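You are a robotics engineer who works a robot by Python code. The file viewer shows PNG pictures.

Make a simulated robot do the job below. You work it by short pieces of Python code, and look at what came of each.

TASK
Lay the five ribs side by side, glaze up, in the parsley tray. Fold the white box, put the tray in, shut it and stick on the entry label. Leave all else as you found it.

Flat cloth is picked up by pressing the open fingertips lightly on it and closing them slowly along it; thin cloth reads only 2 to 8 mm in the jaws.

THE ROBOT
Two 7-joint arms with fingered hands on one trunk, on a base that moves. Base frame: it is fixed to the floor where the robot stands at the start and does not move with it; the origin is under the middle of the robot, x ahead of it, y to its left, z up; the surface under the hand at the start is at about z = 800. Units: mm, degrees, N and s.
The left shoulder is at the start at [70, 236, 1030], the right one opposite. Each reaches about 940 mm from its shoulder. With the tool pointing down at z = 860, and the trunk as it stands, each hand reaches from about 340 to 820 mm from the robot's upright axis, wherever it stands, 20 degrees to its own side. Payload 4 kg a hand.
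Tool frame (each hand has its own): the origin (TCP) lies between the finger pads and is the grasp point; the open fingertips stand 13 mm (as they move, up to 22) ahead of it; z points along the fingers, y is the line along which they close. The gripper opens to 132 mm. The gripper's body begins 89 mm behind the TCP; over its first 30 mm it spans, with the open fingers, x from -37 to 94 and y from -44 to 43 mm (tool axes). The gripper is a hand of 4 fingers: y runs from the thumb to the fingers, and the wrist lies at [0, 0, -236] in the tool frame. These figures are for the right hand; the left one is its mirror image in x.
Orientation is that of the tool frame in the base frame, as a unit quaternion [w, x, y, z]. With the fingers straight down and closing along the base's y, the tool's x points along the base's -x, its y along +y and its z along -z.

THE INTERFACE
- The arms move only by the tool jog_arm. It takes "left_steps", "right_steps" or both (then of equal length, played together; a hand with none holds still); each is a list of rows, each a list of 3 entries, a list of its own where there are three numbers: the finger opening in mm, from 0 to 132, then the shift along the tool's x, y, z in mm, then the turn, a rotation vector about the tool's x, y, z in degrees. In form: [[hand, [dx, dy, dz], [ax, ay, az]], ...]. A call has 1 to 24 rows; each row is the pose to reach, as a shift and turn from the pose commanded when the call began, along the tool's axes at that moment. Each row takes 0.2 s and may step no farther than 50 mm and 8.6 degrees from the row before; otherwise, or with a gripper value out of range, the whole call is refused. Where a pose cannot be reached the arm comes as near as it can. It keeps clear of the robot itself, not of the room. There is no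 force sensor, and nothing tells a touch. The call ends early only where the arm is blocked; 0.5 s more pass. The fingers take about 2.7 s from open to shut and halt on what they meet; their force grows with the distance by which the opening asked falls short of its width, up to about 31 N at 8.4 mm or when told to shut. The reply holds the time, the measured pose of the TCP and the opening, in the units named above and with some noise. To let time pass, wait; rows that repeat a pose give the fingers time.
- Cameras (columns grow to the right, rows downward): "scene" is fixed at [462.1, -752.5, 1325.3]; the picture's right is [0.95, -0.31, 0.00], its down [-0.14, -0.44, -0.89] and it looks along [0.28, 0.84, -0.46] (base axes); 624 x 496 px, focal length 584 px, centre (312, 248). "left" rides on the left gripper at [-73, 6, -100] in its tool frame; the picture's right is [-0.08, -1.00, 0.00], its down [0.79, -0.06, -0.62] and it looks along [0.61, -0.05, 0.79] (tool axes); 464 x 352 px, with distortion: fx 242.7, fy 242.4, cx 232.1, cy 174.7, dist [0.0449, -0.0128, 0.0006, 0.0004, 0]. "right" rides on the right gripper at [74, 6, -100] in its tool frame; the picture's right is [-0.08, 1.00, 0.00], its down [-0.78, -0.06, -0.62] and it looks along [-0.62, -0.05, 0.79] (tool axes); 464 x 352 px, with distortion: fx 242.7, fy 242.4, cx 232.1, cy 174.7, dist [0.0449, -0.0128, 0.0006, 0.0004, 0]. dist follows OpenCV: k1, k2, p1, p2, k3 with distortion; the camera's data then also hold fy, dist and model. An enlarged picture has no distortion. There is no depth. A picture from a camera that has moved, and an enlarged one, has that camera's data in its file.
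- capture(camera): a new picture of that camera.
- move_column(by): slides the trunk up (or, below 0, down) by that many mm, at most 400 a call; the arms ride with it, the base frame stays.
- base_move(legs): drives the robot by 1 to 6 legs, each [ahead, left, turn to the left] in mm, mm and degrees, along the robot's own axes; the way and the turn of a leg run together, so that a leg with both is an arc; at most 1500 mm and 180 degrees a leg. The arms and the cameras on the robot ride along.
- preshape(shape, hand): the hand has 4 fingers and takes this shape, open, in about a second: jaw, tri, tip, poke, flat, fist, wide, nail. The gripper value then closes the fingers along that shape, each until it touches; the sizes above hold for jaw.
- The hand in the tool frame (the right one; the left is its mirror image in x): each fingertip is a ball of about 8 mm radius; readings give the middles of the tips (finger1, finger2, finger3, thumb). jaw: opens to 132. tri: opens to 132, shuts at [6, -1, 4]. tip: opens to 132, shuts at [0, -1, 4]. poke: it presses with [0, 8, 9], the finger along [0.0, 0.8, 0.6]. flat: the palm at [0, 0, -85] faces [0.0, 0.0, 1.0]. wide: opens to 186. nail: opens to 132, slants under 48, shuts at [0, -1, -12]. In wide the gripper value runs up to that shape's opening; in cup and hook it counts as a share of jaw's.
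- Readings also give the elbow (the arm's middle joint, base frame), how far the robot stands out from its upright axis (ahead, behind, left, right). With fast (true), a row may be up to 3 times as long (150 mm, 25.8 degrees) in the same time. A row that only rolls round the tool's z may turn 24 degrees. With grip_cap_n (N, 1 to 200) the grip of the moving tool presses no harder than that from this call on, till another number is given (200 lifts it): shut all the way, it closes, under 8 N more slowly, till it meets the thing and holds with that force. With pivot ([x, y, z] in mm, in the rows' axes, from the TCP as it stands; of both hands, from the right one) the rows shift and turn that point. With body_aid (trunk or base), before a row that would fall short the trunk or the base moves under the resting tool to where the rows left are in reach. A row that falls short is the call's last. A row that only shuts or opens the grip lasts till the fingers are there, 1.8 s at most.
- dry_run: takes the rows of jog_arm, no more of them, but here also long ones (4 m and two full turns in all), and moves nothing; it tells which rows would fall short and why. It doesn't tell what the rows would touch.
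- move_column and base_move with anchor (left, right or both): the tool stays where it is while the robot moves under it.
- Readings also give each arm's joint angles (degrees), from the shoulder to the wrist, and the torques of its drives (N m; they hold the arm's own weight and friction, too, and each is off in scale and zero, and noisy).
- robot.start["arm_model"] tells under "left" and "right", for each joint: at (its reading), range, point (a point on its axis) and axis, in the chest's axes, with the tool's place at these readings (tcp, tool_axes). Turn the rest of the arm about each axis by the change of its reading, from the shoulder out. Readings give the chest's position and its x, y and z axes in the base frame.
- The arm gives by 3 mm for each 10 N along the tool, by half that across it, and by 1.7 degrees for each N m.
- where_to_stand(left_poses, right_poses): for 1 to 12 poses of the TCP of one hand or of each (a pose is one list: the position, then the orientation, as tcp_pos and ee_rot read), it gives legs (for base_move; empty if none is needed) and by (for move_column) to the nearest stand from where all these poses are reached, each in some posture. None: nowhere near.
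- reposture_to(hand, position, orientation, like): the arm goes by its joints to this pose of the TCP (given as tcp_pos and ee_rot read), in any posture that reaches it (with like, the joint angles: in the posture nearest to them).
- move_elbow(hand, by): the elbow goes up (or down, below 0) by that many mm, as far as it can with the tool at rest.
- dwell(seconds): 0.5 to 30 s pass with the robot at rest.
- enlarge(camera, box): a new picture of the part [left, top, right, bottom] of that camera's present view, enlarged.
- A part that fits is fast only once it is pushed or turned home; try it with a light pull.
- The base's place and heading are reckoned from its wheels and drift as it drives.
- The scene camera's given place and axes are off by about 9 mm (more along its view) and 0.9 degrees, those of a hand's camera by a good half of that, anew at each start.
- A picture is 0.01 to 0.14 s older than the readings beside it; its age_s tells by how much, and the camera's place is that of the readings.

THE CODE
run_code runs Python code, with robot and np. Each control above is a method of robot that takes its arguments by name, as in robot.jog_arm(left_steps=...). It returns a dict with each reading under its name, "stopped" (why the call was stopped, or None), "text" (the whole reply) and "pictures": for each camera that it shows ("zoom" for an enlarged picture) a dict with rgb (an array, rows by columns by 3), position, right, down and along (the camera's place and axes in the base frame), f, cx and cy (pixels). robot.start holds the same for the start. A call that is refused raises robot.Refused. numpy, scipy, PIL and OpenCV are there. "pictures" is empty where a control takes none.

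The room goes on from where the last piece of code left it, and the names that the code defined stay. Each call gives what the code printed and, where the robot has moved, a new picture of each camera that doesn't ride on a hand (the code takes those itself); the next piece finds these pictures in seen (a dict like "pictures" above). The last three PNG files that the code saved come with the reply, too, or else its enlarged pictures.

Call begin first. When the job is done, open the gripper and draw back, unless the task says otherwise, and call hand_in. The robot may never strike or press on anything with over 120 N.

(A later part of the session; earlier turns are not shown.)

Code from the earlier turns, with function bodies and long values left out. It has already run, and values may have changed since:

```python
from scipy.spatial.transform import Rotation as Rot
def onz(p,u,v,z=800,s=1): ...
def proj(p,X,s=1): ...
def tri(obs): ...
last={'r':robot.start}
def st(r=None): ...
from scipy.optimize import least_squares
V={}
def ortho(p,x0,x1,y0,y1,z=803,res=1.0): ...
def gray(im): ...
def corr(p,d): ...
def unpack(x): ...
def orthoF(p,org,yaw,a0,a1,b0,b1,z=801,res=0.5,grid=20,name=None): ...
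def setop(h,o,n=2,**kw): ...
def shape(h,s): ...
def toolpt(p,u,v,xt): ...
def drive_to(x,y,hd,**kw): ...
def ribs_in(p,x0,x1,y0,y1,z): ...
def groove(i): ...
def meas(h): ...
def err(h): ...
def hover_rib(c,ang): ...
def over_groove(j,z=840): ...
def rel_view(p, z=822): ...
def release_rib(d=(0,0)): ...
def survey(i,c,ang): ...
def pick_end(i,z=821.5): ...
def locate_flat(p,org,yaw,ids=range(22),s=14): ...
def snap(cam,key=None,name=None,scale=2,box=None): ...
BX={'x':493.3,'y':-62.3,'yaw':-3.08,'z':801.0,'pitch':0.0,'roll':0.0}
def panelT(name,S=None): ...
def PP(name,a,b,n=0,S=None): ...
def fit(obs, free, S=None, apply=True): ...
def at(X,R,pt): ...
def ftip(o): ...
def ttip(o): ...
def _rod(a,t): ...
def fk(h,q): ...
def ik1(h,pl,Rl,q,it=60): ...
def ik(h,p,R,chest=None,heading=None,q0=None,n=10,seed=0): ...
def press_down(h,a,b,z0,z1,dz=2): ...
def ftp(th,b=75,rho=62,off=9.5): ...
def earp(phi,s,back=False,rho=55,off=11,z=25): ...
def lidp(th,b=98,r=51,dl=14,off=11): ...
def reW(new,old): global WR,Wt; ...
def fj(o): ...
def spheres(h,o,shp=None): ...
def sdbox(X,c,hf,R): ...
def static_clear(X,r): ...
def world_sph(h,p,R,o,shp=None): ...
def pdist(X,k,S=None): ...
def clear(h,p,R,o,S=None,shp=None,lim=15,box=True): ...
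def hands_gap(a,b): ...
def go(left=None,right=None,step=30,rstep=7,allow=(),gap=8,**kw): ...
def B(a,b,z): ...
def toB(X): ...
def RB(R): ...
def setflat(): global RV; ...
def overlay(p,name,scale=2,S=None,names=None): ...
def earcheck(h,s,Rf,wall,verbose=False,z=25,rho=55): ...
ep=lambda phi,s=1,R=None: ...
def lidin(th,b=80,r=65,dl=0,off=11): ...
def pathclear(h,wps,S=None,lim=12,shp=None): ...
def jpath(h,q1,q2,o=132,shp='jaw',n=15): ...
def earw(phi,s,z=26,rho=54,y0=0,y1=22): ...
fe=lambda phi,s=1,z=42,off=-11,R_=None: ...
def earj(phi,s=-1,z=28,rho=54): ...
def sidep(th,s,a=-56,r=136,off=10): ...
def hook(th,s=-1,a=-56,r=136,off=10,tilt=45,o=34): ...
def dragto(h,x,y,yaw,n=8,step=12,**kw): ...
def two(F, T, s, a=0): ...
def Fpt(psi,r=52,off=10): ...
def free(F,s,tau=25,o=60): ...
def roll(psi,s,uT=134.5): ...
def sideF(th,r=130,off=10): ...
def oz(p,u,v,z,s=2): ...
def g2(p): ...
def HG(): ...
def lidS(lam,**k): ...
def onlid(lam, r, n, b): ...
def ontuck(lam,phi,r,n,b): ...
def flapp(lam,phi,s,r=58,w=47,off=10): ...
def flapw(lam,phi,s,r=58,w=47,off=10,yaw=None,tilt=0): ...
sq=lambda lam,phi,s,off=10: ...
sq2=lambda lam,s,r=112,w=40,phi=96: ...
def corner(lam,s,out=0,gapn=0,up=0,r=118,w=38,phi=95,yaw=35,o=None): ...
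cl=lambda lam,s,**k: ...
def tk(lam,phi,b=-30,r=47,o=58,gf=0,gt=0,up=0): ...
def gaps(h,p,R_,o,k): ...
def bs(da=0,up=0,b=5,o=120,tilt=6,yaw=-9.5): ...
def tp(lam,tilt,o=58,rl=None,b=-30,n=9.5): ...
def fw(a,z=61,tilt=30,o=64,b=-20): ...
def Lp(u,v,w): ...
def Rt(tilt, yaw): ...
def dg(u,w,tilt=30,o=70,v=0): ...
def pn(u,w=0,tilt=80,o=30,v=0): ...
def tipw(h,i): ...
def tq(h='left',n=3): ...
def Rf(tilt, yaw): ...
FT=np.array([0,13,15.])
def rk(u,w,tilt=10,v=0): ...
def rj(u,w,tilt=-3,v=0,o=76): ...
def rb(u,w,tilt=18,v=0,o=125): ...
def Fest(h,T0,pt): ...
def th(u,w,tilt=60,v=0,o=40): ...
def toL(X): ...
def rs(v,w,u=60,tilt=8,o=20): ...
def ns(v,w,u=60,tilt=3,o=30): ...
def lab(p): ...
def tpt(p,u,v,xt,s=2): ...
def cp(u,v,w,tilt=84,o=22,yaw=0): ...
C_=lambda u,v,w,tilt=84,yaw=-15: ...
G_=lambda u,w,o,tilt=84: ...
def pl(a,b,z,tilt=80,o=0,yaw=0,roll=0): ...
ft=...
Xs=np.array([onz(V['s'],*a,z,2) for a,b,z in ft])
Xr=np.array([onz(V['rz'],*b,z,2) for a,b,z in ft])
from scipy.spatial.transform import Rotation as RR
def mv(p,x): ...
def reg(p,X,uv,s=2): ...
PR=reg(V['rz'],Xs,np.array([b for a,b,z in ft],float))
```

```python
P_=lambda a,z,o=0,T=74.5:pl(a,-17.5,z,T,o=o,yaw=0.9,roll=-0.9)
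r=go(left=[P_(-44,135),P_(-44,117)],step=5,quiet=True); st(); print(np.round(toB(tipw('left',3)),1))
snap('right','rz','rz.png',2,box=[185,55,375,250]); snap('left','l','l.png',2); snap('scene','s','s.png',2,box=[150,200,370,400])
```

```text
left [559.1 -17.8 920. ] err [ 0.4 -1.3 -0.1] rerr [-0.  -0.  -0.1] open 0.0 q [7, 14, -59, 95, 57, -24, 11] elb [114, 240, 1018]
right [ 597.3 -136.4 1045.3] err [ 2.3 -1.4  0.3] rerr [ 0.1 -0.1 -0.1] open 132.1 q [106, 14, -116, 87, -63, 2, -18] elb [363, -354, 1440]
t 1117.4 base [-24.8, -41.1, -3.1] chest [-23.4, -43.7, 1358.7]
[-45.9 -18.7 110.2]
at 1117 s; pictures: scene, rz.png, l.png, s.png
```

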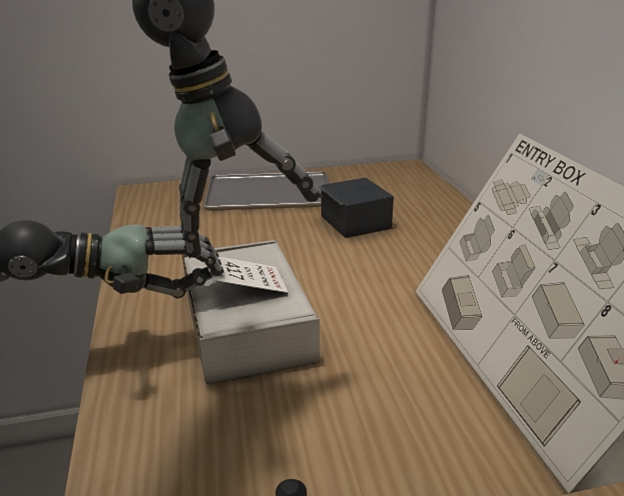

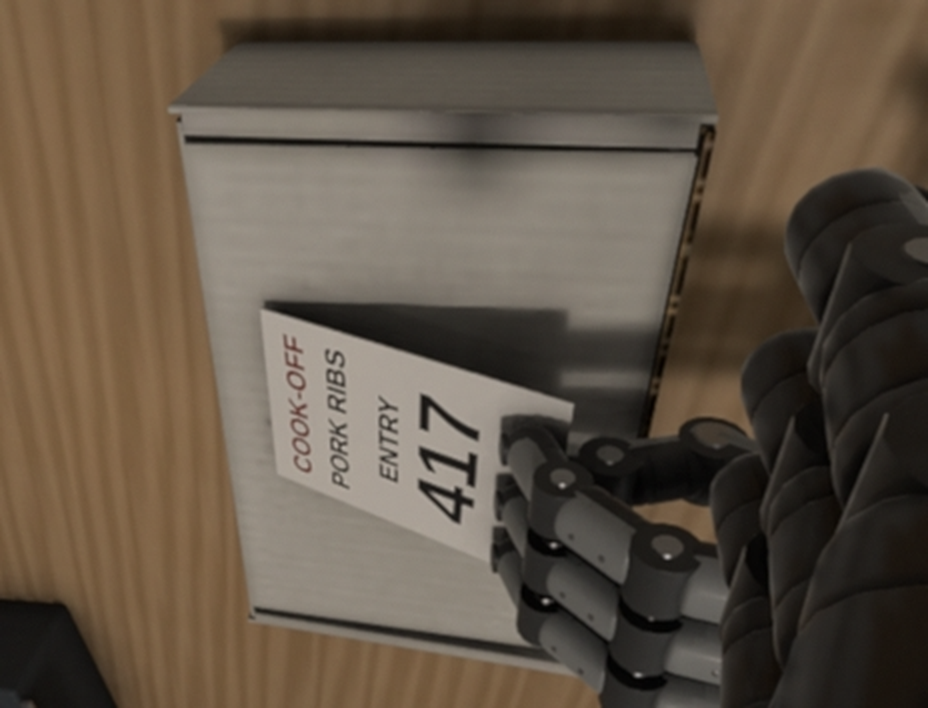

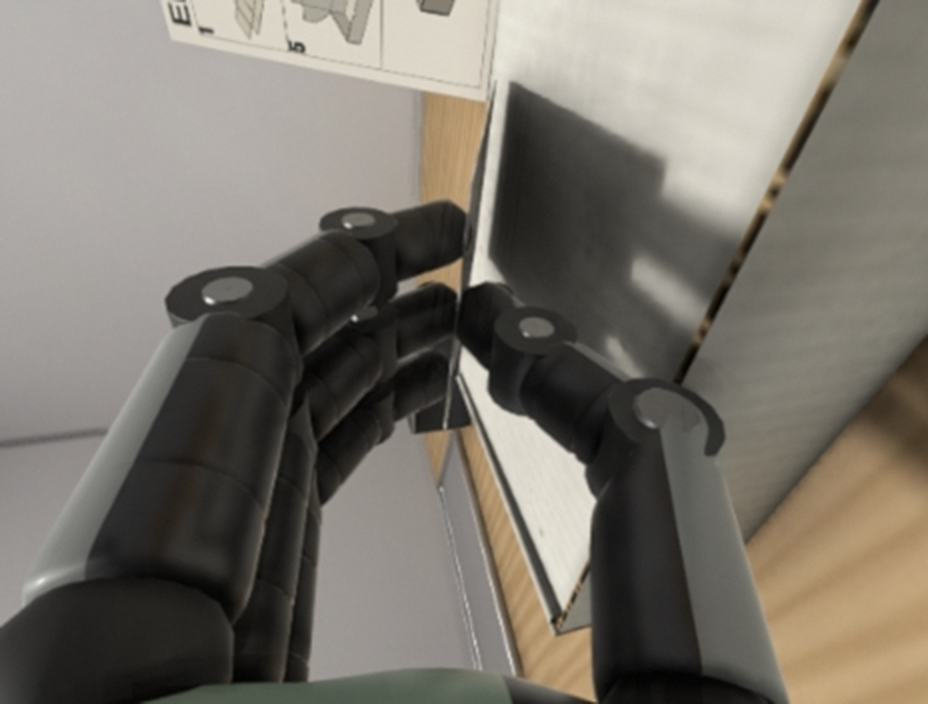

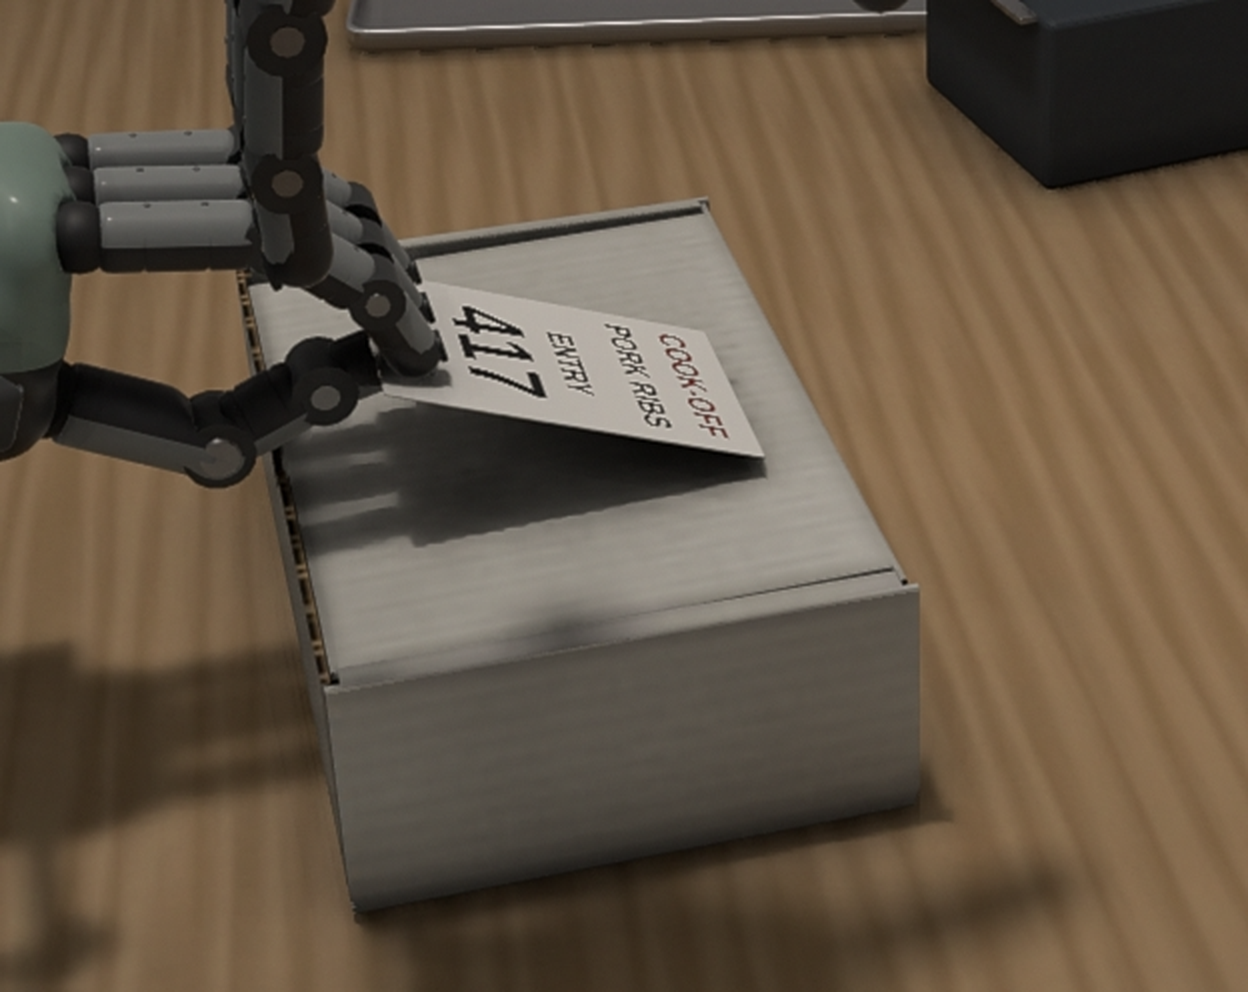

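```python
PR=reg(V['rz'],Xs,np.array([(168,108),(717,116),(249,620),(185,141),(696,43),(235,44)],float))
for nm,a,b in (('FR',(764,457),(260,308)),('FL',(703,331),(277,472)),('NR',(383,394),(574,403))):
    X,e=tri([(V['s'],*a,2),(PR,*b,2)]); print(nm,np.round(np.array(toB(X))-[1.8,-5.5,0],1),e)
```

```text
reg [ 2.6 -5.7 -2.9  0.6  0.2 -0.2] [-1.2  0.1  1.3  0.2  1.3  0.1 -0.7 -0.6 -2.1  0.9  1.8 -0.8]
FR [ 54.1 -57.7  82.1] [0.1, 0.1]
FL [53.8 15.3 84.9] [0.3, 0.3]
NR [-51.6 -57.7 121.6] [0.7, 0.7]
at 1117 s; pictures: none, as the robot has not moved
```

```python
r=go(left=[P_(-43,111)],step=1.5,quiet=True); print(np.round(toB(tipw('left',3)),1))
snap('scene','s0','s0.png',2,box=[180,230,320,342])
r=setop('left',7,4); print(r['left_opening'],r['left_fingertips'])
snap('left','l','l.png',2); snap('scene','s','s.png',2,box=[180,230,320,342])
```

```text
[-44.5 -17.  104.8]
5.0 [[-23.4, 10.8, 5.9], [-0.5, 11.0, 6.5], [22.7, 12.8, 3.8], [-0.4, -13.4, 3.6]]
at 1121 s; pictures: scene, s0.png, l.png, s.png
```

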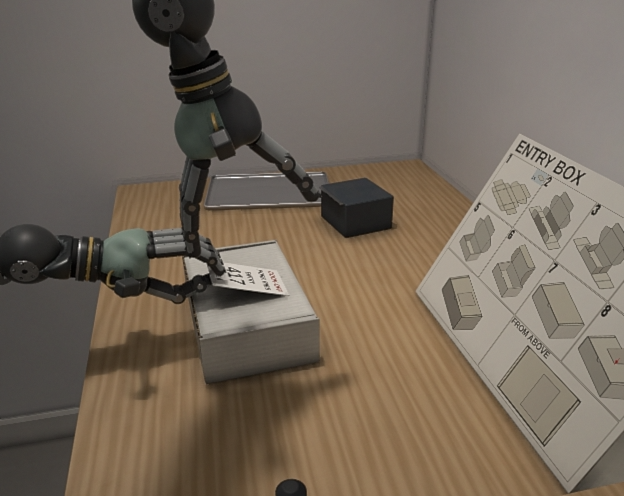

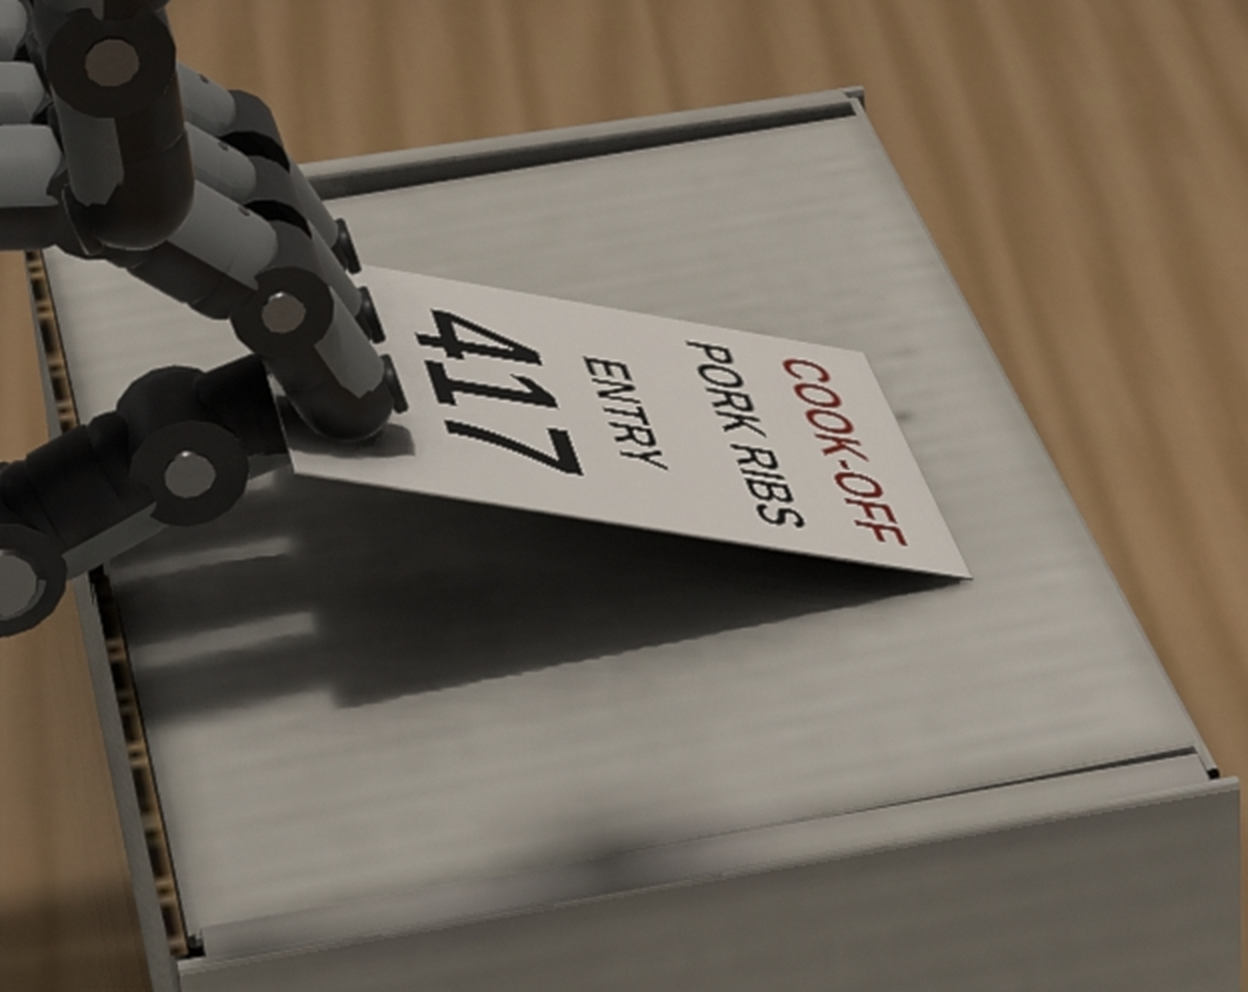

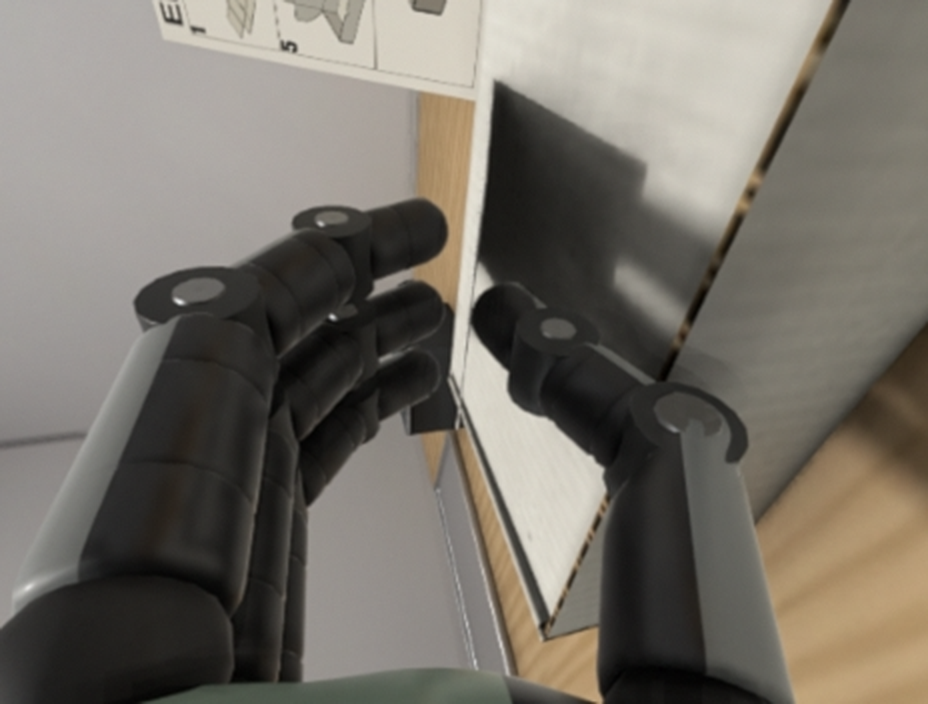

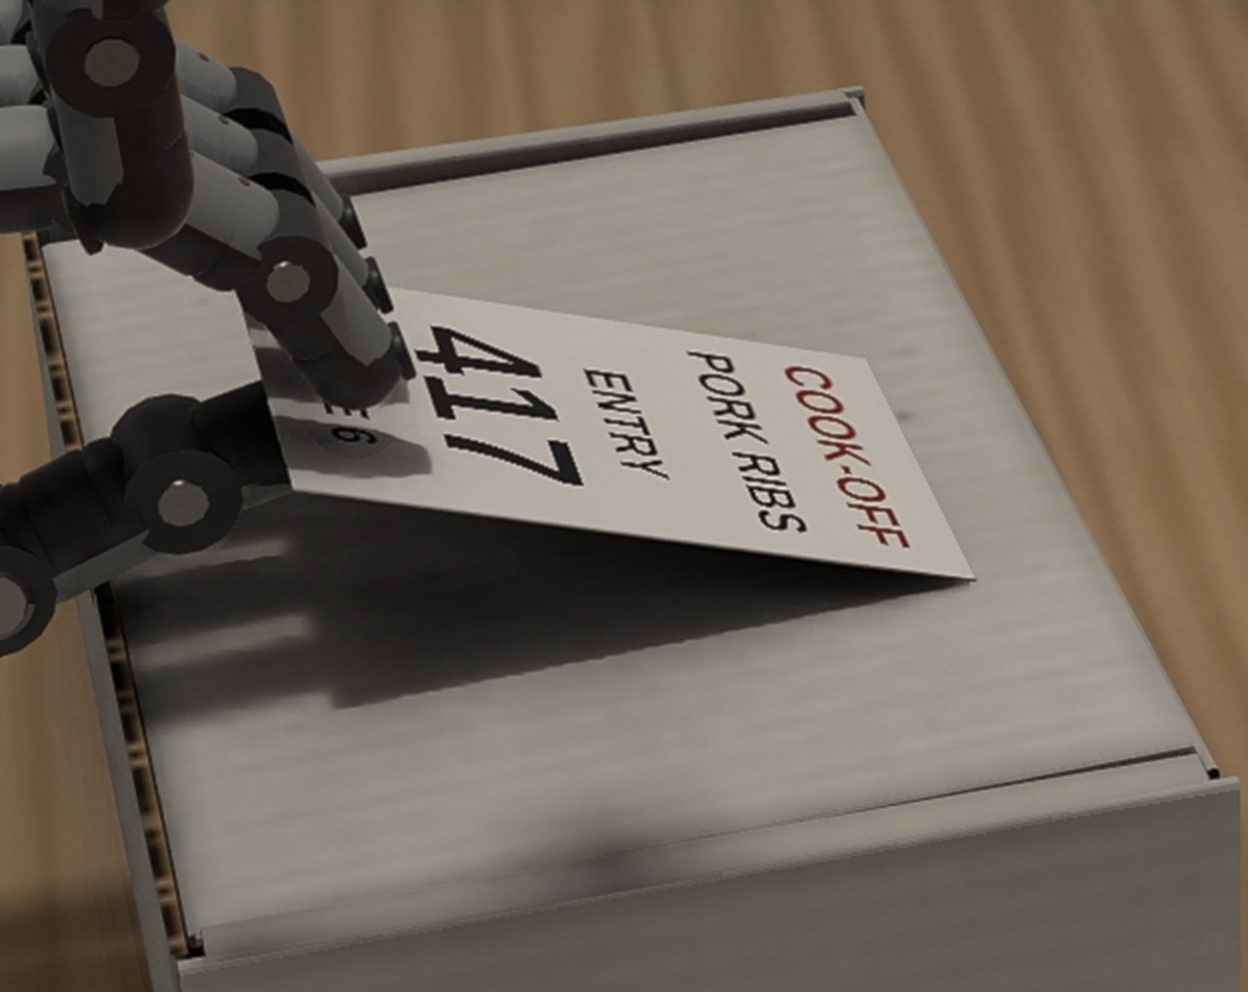

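```python
r=go(left=[P_(-52,109.5,o=7)],step=1.5,quiet=True); print(np.round(toB(tipw('left',3)),1))
snap('scene','s','s.png',2,box=[180,230,320,342])
```

```text
[-55.1 -18.3  97.4]
at 1122 s; pictures: scene, s.png
```

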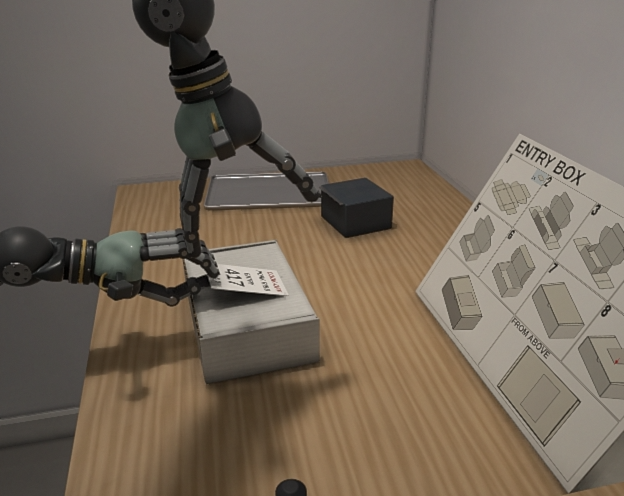

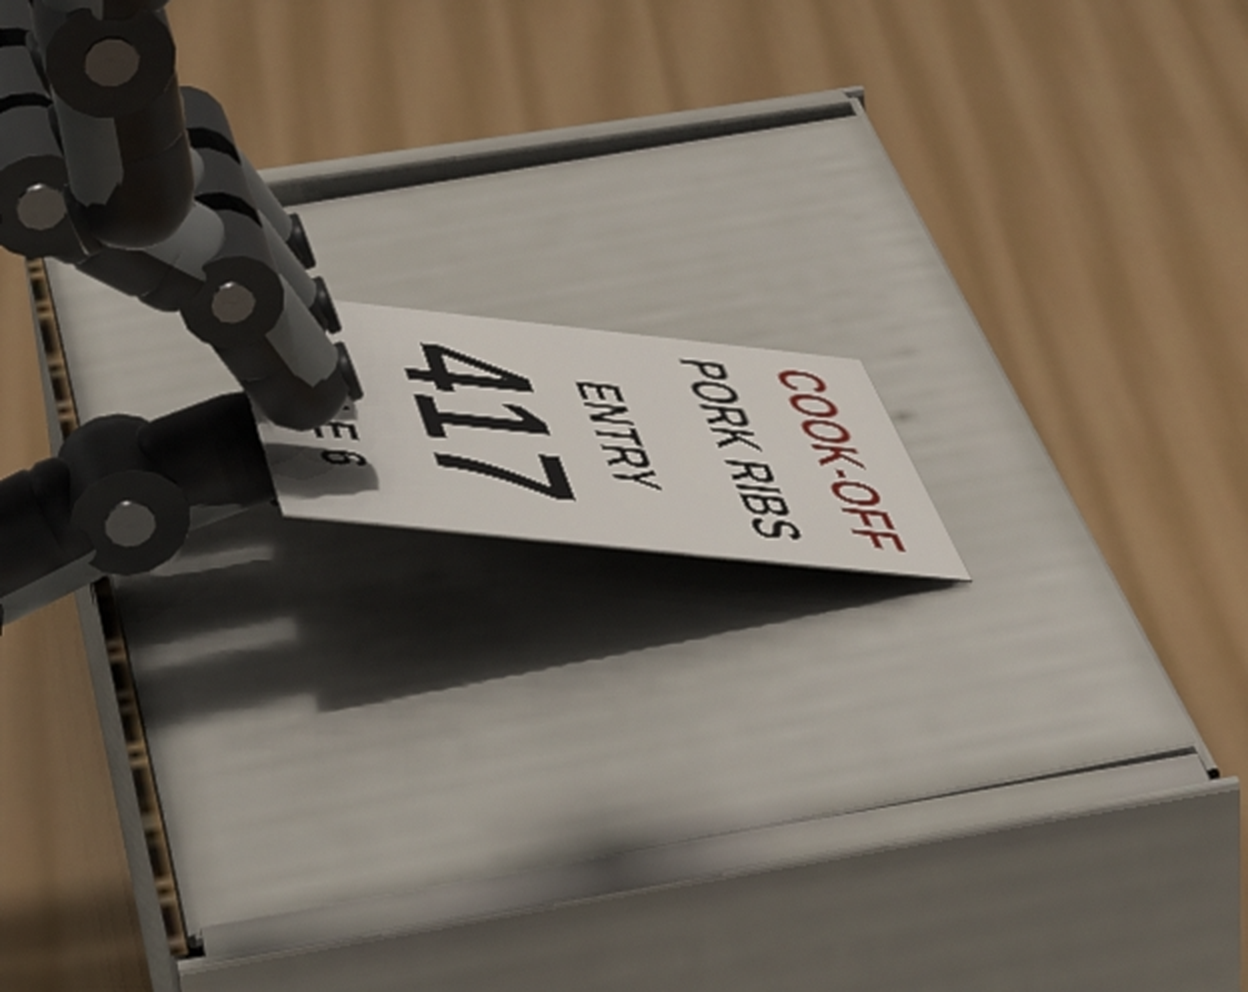

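```python
print([clear('left',*P_(a,z,o=7),lim=8) for a,z in ((-52,109.5),(-58,107),(-66,105),(-75,106))])
r=go(left=[P_(-58,107,o=7),P_(-66,105,o=7),P_(-76,106,o=7)],step=1.5,quiet=True); print(np.round(toB(tipw('left',3)),1))
snap('right','rz','rz.png',2,box=[185,55,375,250]); snap('left','l','l.png',2); snap('scene','s','s.png',2,box=[180,230,320,342])
```

```text
[{'front': (3, 't1'), 'lid': (6, 't1'), 'tuck': (7, 't1')}, {'front': (4, 't1'), 'lid': (6, 't2'), 'tuck': (7, 't2')}, {'front': (5, 't2'), 'lid': (7, 't2')}, {}]
[-78.1 -18.6  93.6]
at 1126 s; pictures: scene, rz.png, l.png, s.png
```

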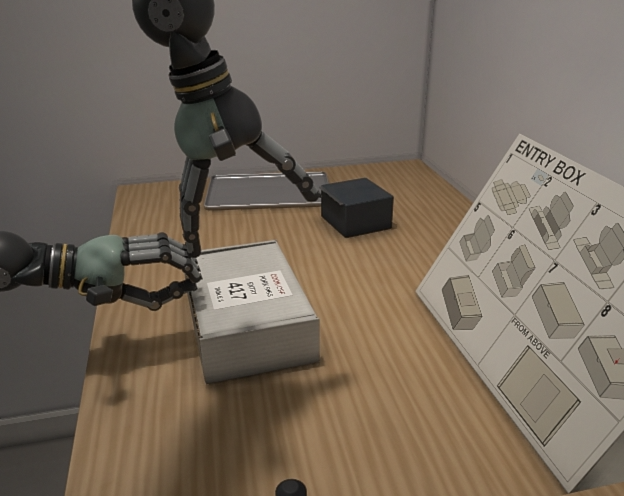

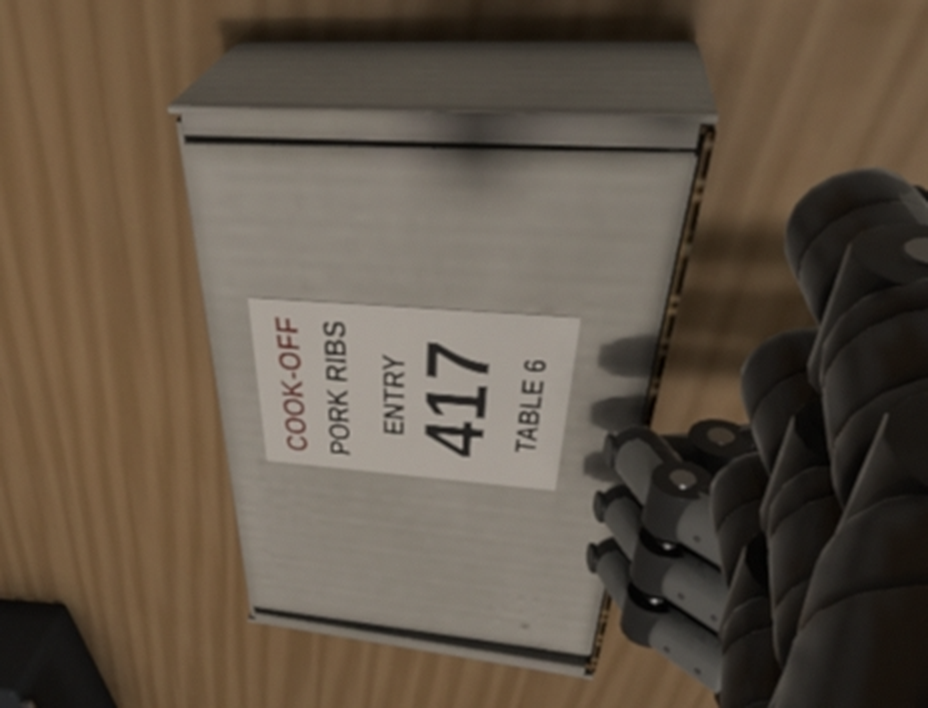

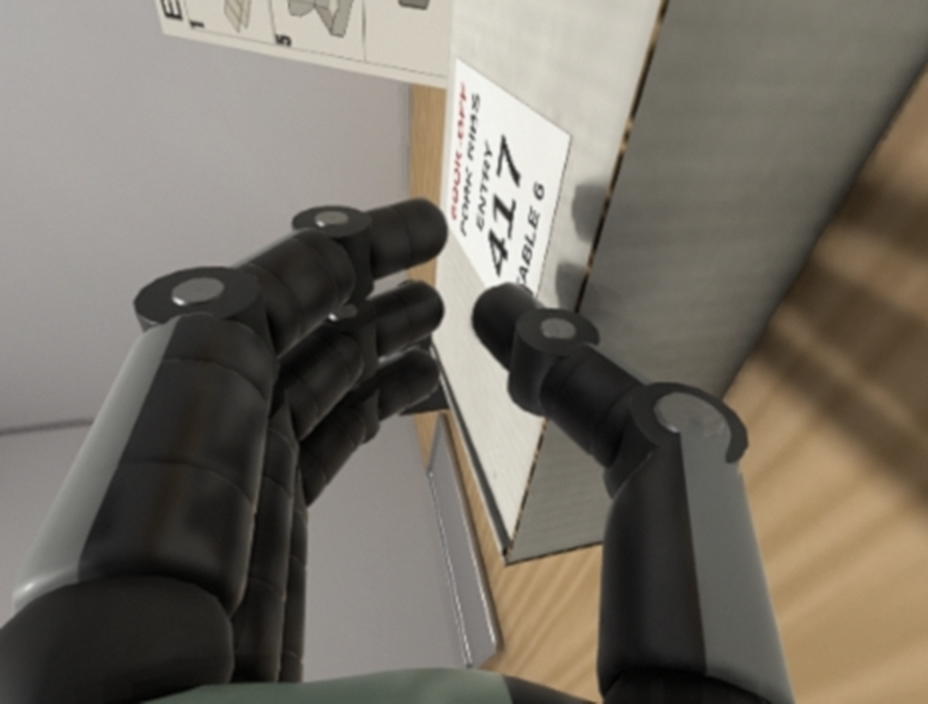

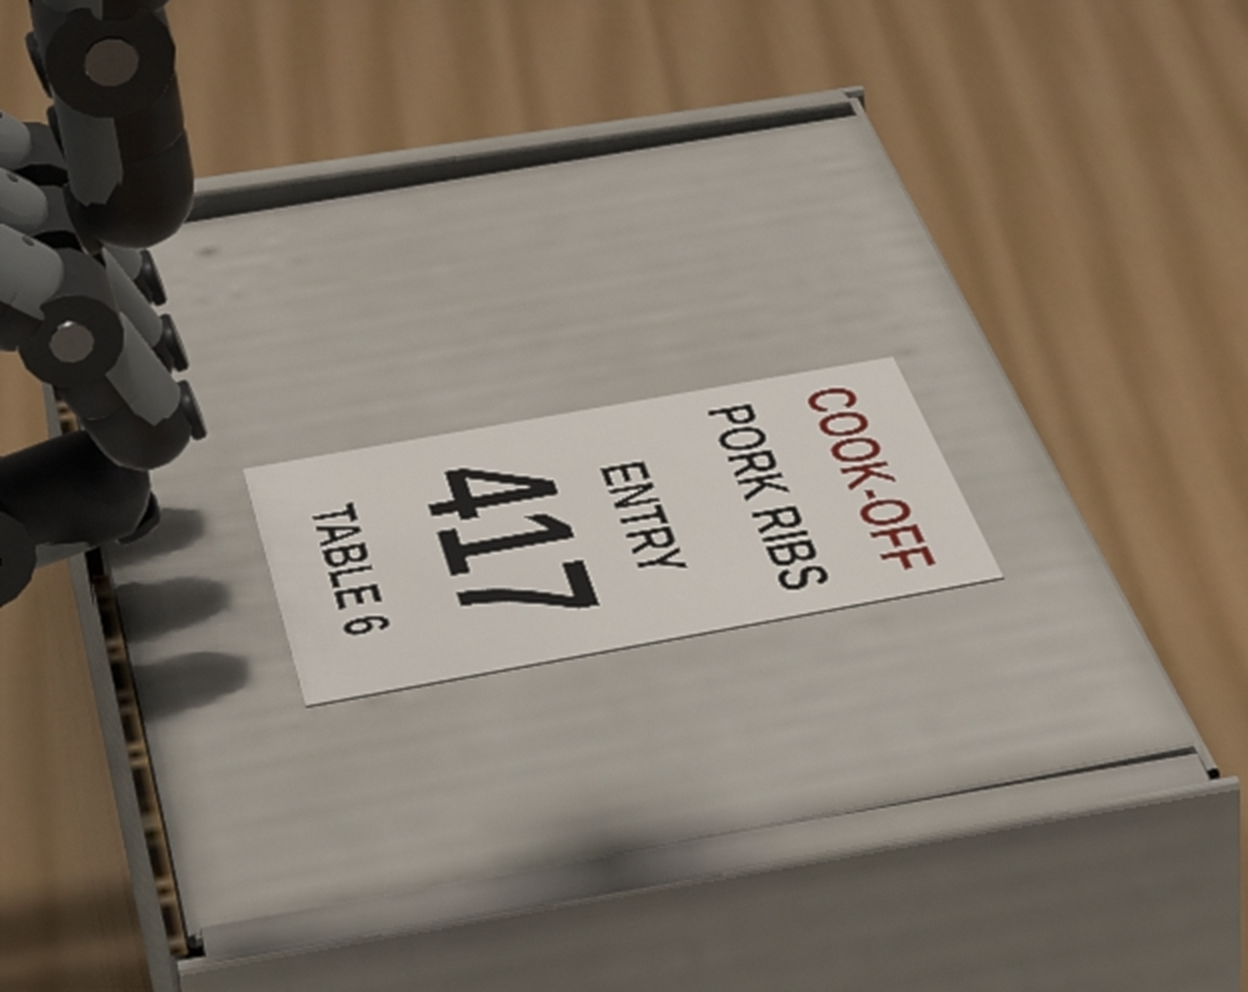

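```python
WRr=[(np.array([480,-260,1070.]),Rt(8,-2),100)]
WL=[pl(-85,-18,150,65,o=7)]
r=go(left=WL,right=WRr,step=18,quiet=True)
r=go(left=[pl(-40,-19,150,42,o=7)],step=18,quiet=True)
shape('left','flat'); robot.jog_arm(left_steps=[[0,[0,0,0],[0,0,0]]],grip_cap_n=200); print(last['r']['left_fingertips'])
def pr(a,z,b=-20,tilt=42): R_=Rf(tilt,BX['yaw']); return (at(B(a,b,z+8),R_,FT),R_,0)
print(clear('left',*pr(0,74),lim=12),clear('left',*pr(-40,73),lim=12))
def press(a,b=-20,Fmax=11):
    go(left=[pr(a,92,b)],step=15,quiet=True); go(left=[pr(a,81,b)],step=4,quiet=True); go(left=[pr(a,79,b)],step=2,quiet=True); T0=tq(n=2)
    for z in np.arange(76,58,-2.):
        go(left=[pr(a,z,b)],step=2,quiet=True); X=(tipw('left',0)+tipw('left',2))/2; F=Fest('left',T0,X); print(a,z,F,np.round(toB(X),1))
        if F[2]>Fmax: break
    last['r']=robot.dwell(seconds=0.8)
press(0)
snap('scene','s','s.png',2,box=[150,200,370,400])
r=go(left=[pr(0,92)],step=6,quiet=True)
```

```text
[[-23.3, 10.3, 13.3], [0.1, 31.7, 16.5], [23.4, 9.2, 12.8], [0.0, 21.1, 2.3]]
{'lid': (-3, 'fT')} {'lid': (-4, 'fT')}
0 76.0 [ 0.5 -0.2 -0.5] [ -4.  -19.6  81.7]
0 74.0 [ 1.6 -0.3 -0.6] [ -3.2 -20.6  81.2]
0 72.0 [ 0.1 -0.3  1.9] [ -1.2 -18.   80.1]
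0 70.0 [-0.8 -0.1  3.9] [ -2.4 -19.3  80.6]
0 68.0 [ 0.3 -0.3  4.7] [ -1.3 -20.3  78. ]
0 66.0 [-1.4 -0.4  8.8] [ -1.3 -20.4  77.8]
0 64.0 [-2.3  0.1 10.4] [ -0.3 -21.   78.7]
0 62.0 [-2.6  0.9 14.5] [  0.2 -20.8  78.2]
at 1147 s; pictures: scene, s.png
```

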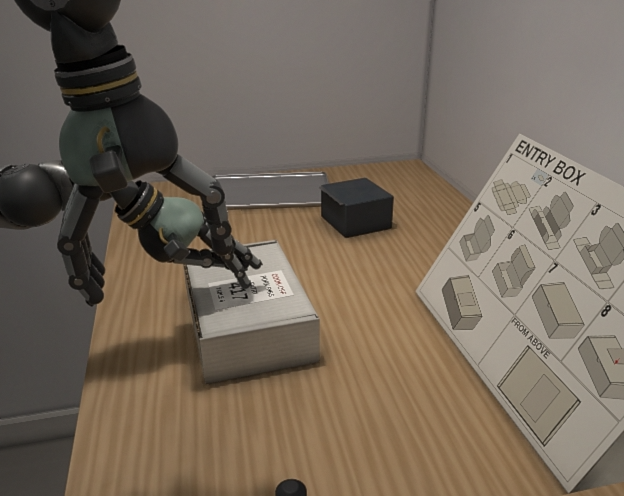

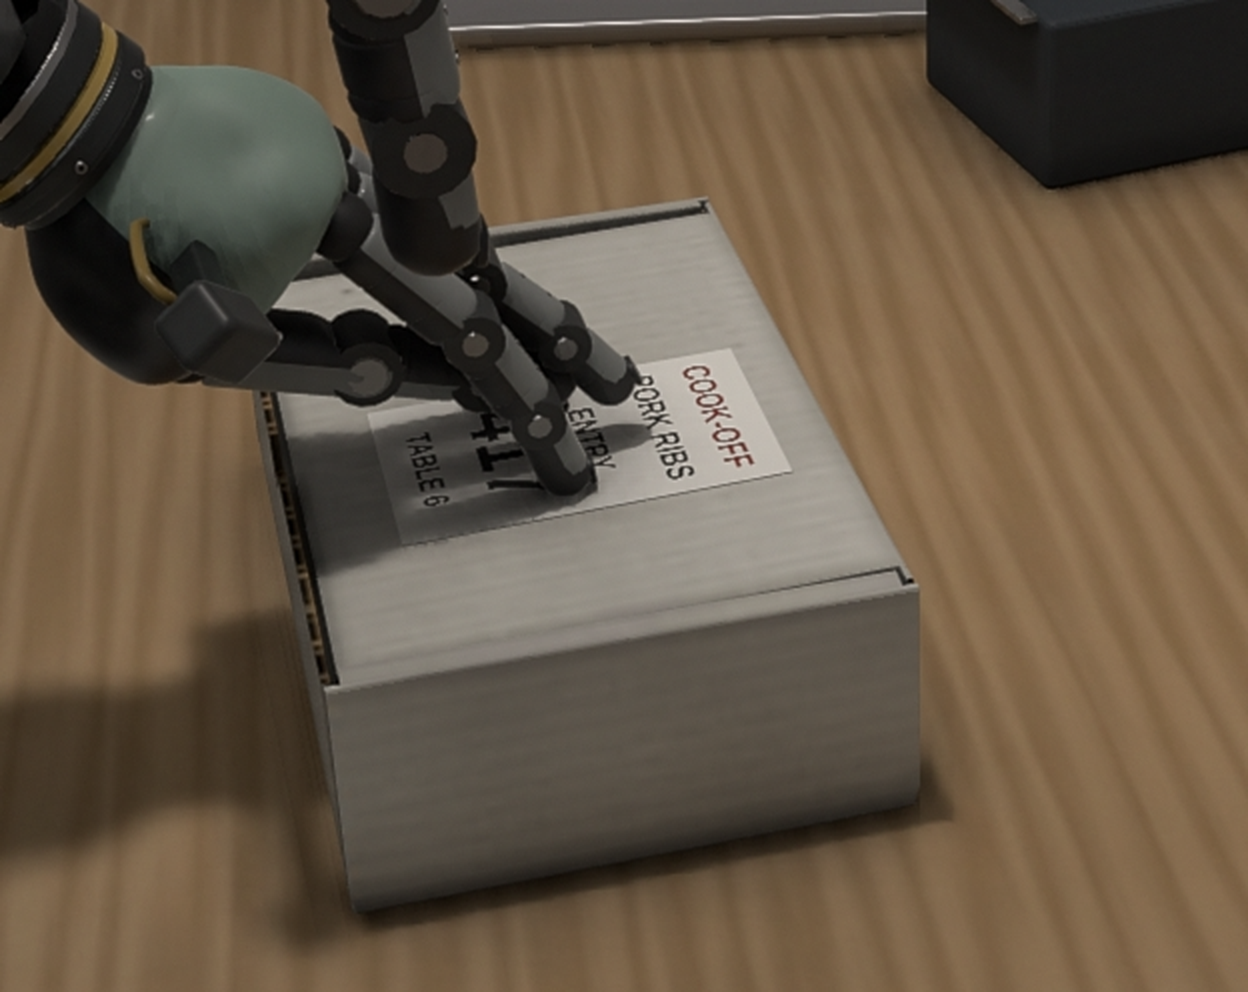

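```python
def press(a,b=-20,Fmax=9,pull=0.55):
    go(left=[pr(a,92,b)],step=15,quiet=True); go(left=[pr(a,80,b)],step=4,quiet=True); go(left=[pr(a,78,b)],step=2,quiet=True); T0=tq(n=2)
    for z in np.arange(75,58,-2.):
        aa=a-pull*max(0,73-z)
        go(left=[pr(aa,z,b)],step=2,quiet=True); X=(tipw('left',0)+tipw('left',2))/2; F=Fest('left',T0,X); print(a,z,F,np.round(toB(X),1))
        if F[2]>Fmax: break
    last['r']=robot.dwell(seconds=0.6)
    go(left=[pr(a-1,74,b),pr(a,92,b)],step=5,quiet=True)
press(46)
press(-38)
snap('left','l','l.png',2); snap('scene','s','s.png',2,box=[150,200,370,400])
```

```text
46 75.0 [ 0.6  0.1 -0.4] [ 44.2 -20.2  82.1]
46 73.0 [-1.1  0.9  2.4] [ 45.3 -18.8  79.6]
46 71.0 [0.  0.5 3.5] [ 45.1 -20.2  80.4]
46 69.0 [0.8 0.6 5.9] [ 44.8 -20.3  79.8]
46 67.0 [0.2 1.  9.3] [ 44.3 -20.2  80.9]
-38 75.0 [ 1.8 -0.8 -1.6] [-40.2 -19.2  81. ]
-38 73.0 [-0.2  0.2  0.2] [-40.3 -19.1  78.6]
-38 71.0 [ 0.6 -0.1  0.9] [-39.6 -20.   79. ]
-38 69.0 [-1.  -0.   4.9] [-39.5 -18.8  77.4]
-38 67.0 [2.4 0.4 6.6] [-41.2 -19.3  77.4]
-38 65.0 [ 1.1 -0.4  7. ] [-42.4 -19.3  78.7]
-38 63.0 [-1.   0.3 11.8] [-42.8 -20.6  77. ]
at 1167 s; pictures: scene, l.png, s.png
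```

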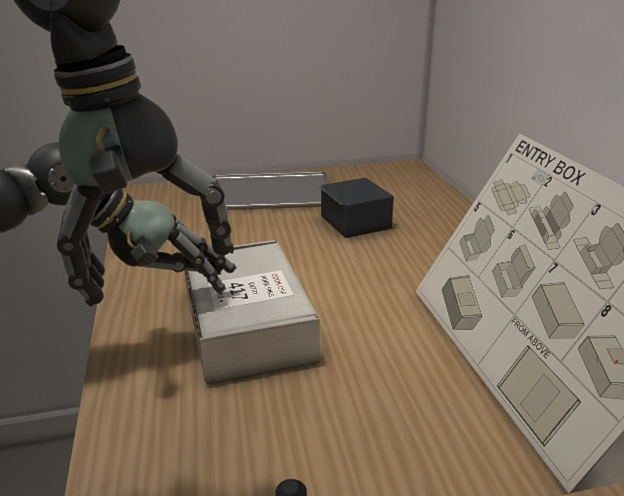

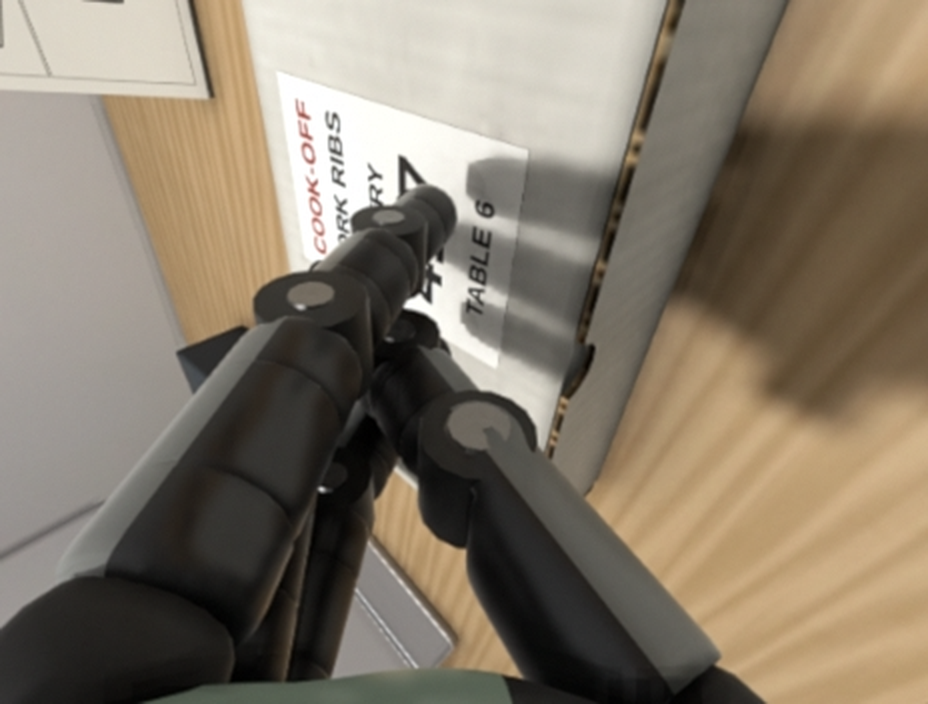

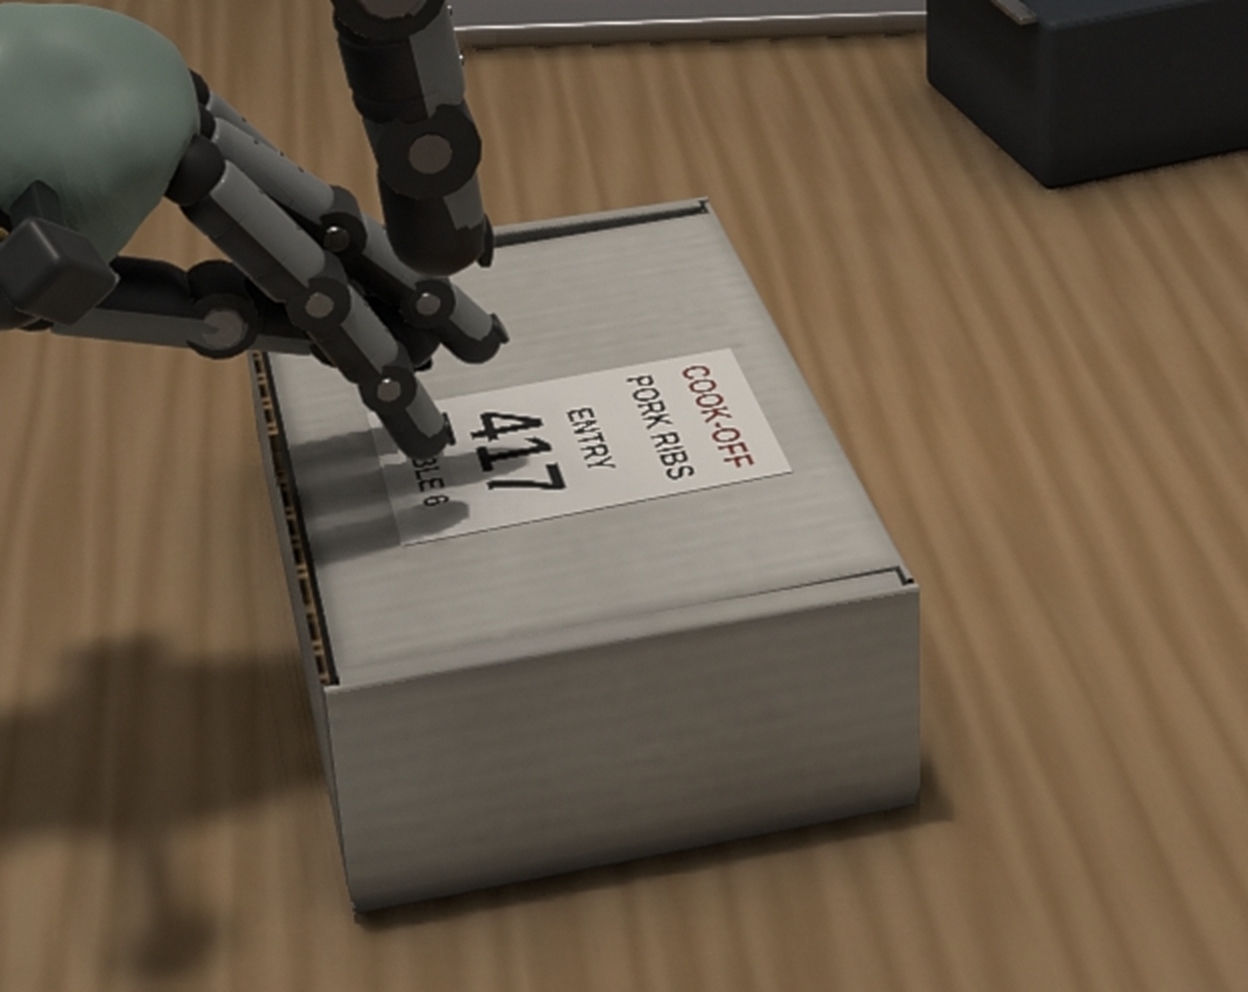

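```python
go(left=[pr(50,92)],step=15,quiet=True); go(left=[pr(50,80)],step=4,quiet=True); go(left=[pr(50,78)],step=2,quiet=True); T0=tq(n=2)
go(left=[pr(48,67)],step=2,quiet=True); print(Fest('left',T0,(tipw('left',0)+tipw('left',2))/2))
for a in (42,36,30):
    go(left=[pr(a,66.5)],step=2,quiet=True); X=(tipw('left',0)+tipw('left',2))/2; print(a,Fest('left',T0,X),np.round(toB(X),1))
snap('scene','s','s.png',2,box=[150,200,370,400])
```

```text
[-2.8  1.8 10.1]
42 [2.4 0.6 9.2] [ 43.4 -20.6  81.2]
36 [ 4.2 -0.3 10.4] [ 37.4 -20.5  80. ]
30 [ 5.8 -0.3  9.1] [ 31.4 -21.   80.6]
at 1175 s; pictures: scene, s.png
```

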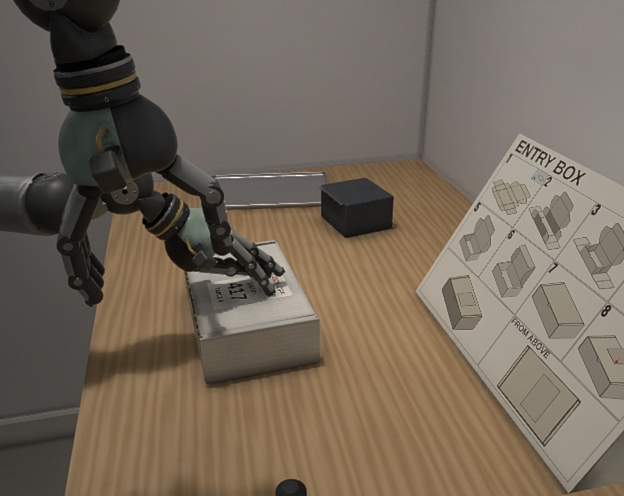

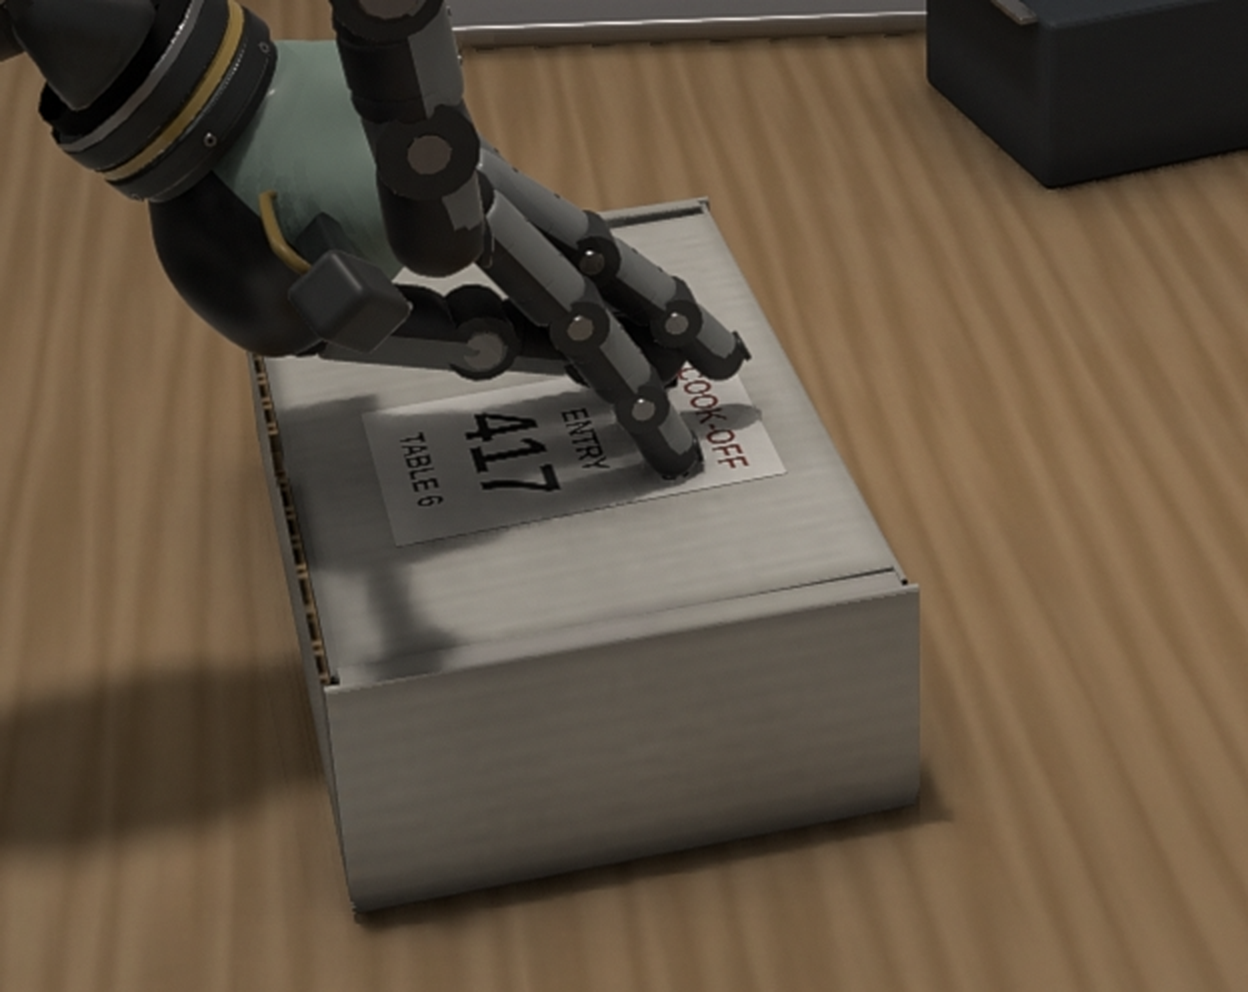

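```python
go(left=[pr(-46,64)],step=5,quiet=True); X=(tipw('left',0)+tipw('left',2))/2; print(Fest('left',T0,X),np.round(toB(X),1))
go(left=[pr(-45,74),pr(-46,95)],step=4,quiet=True)
WL=[pr(-60,170),(np.array([470,200,1010.]),Rf(50,0),0)]
pathclear('left',WL,lim=15)
go(left=WL,step=25,quiet=True)
shape('left','jaw'); setop('left',110,4)
go(right=[(np.array([595,-135,1045.]),Rt(15,-2),132)],step=25,quiet=True); st()
snap('right','rz','rz.png',2,box=[185,55,375,250]); snap('left','l','l.png',2); snap('scene','s','s.png',2,box=[150,200,370,400])
```

```text
[ 3.9 -0.7 11.2] [-44.8 -18.4  78.5]
path 22 {}
left [ 471.2  200.6 1009.4] err [ 1.2  0.6 -0.6] rerr [-0.1  0.1  0.1] open 108.7 q [-22, 9, 7, 140, -18, -67, 25] elb [-39, 248, 1029]
right [ 598.6 -135.1 1044.8] err [ 3.6 -0.1 -0.2] rerr [ 0.1 -0.1 -0.3] open 130.6 q [106, 13, -117, 86, -63, 3, -17] elb [359, -353, 1437]
t 1190.9 base [-24.8, -41.1, -3.1] chest [-23.7, -42.4, 1356.9]
at 1191 s; pictures: scene, rz.png, l.png, s.png
```

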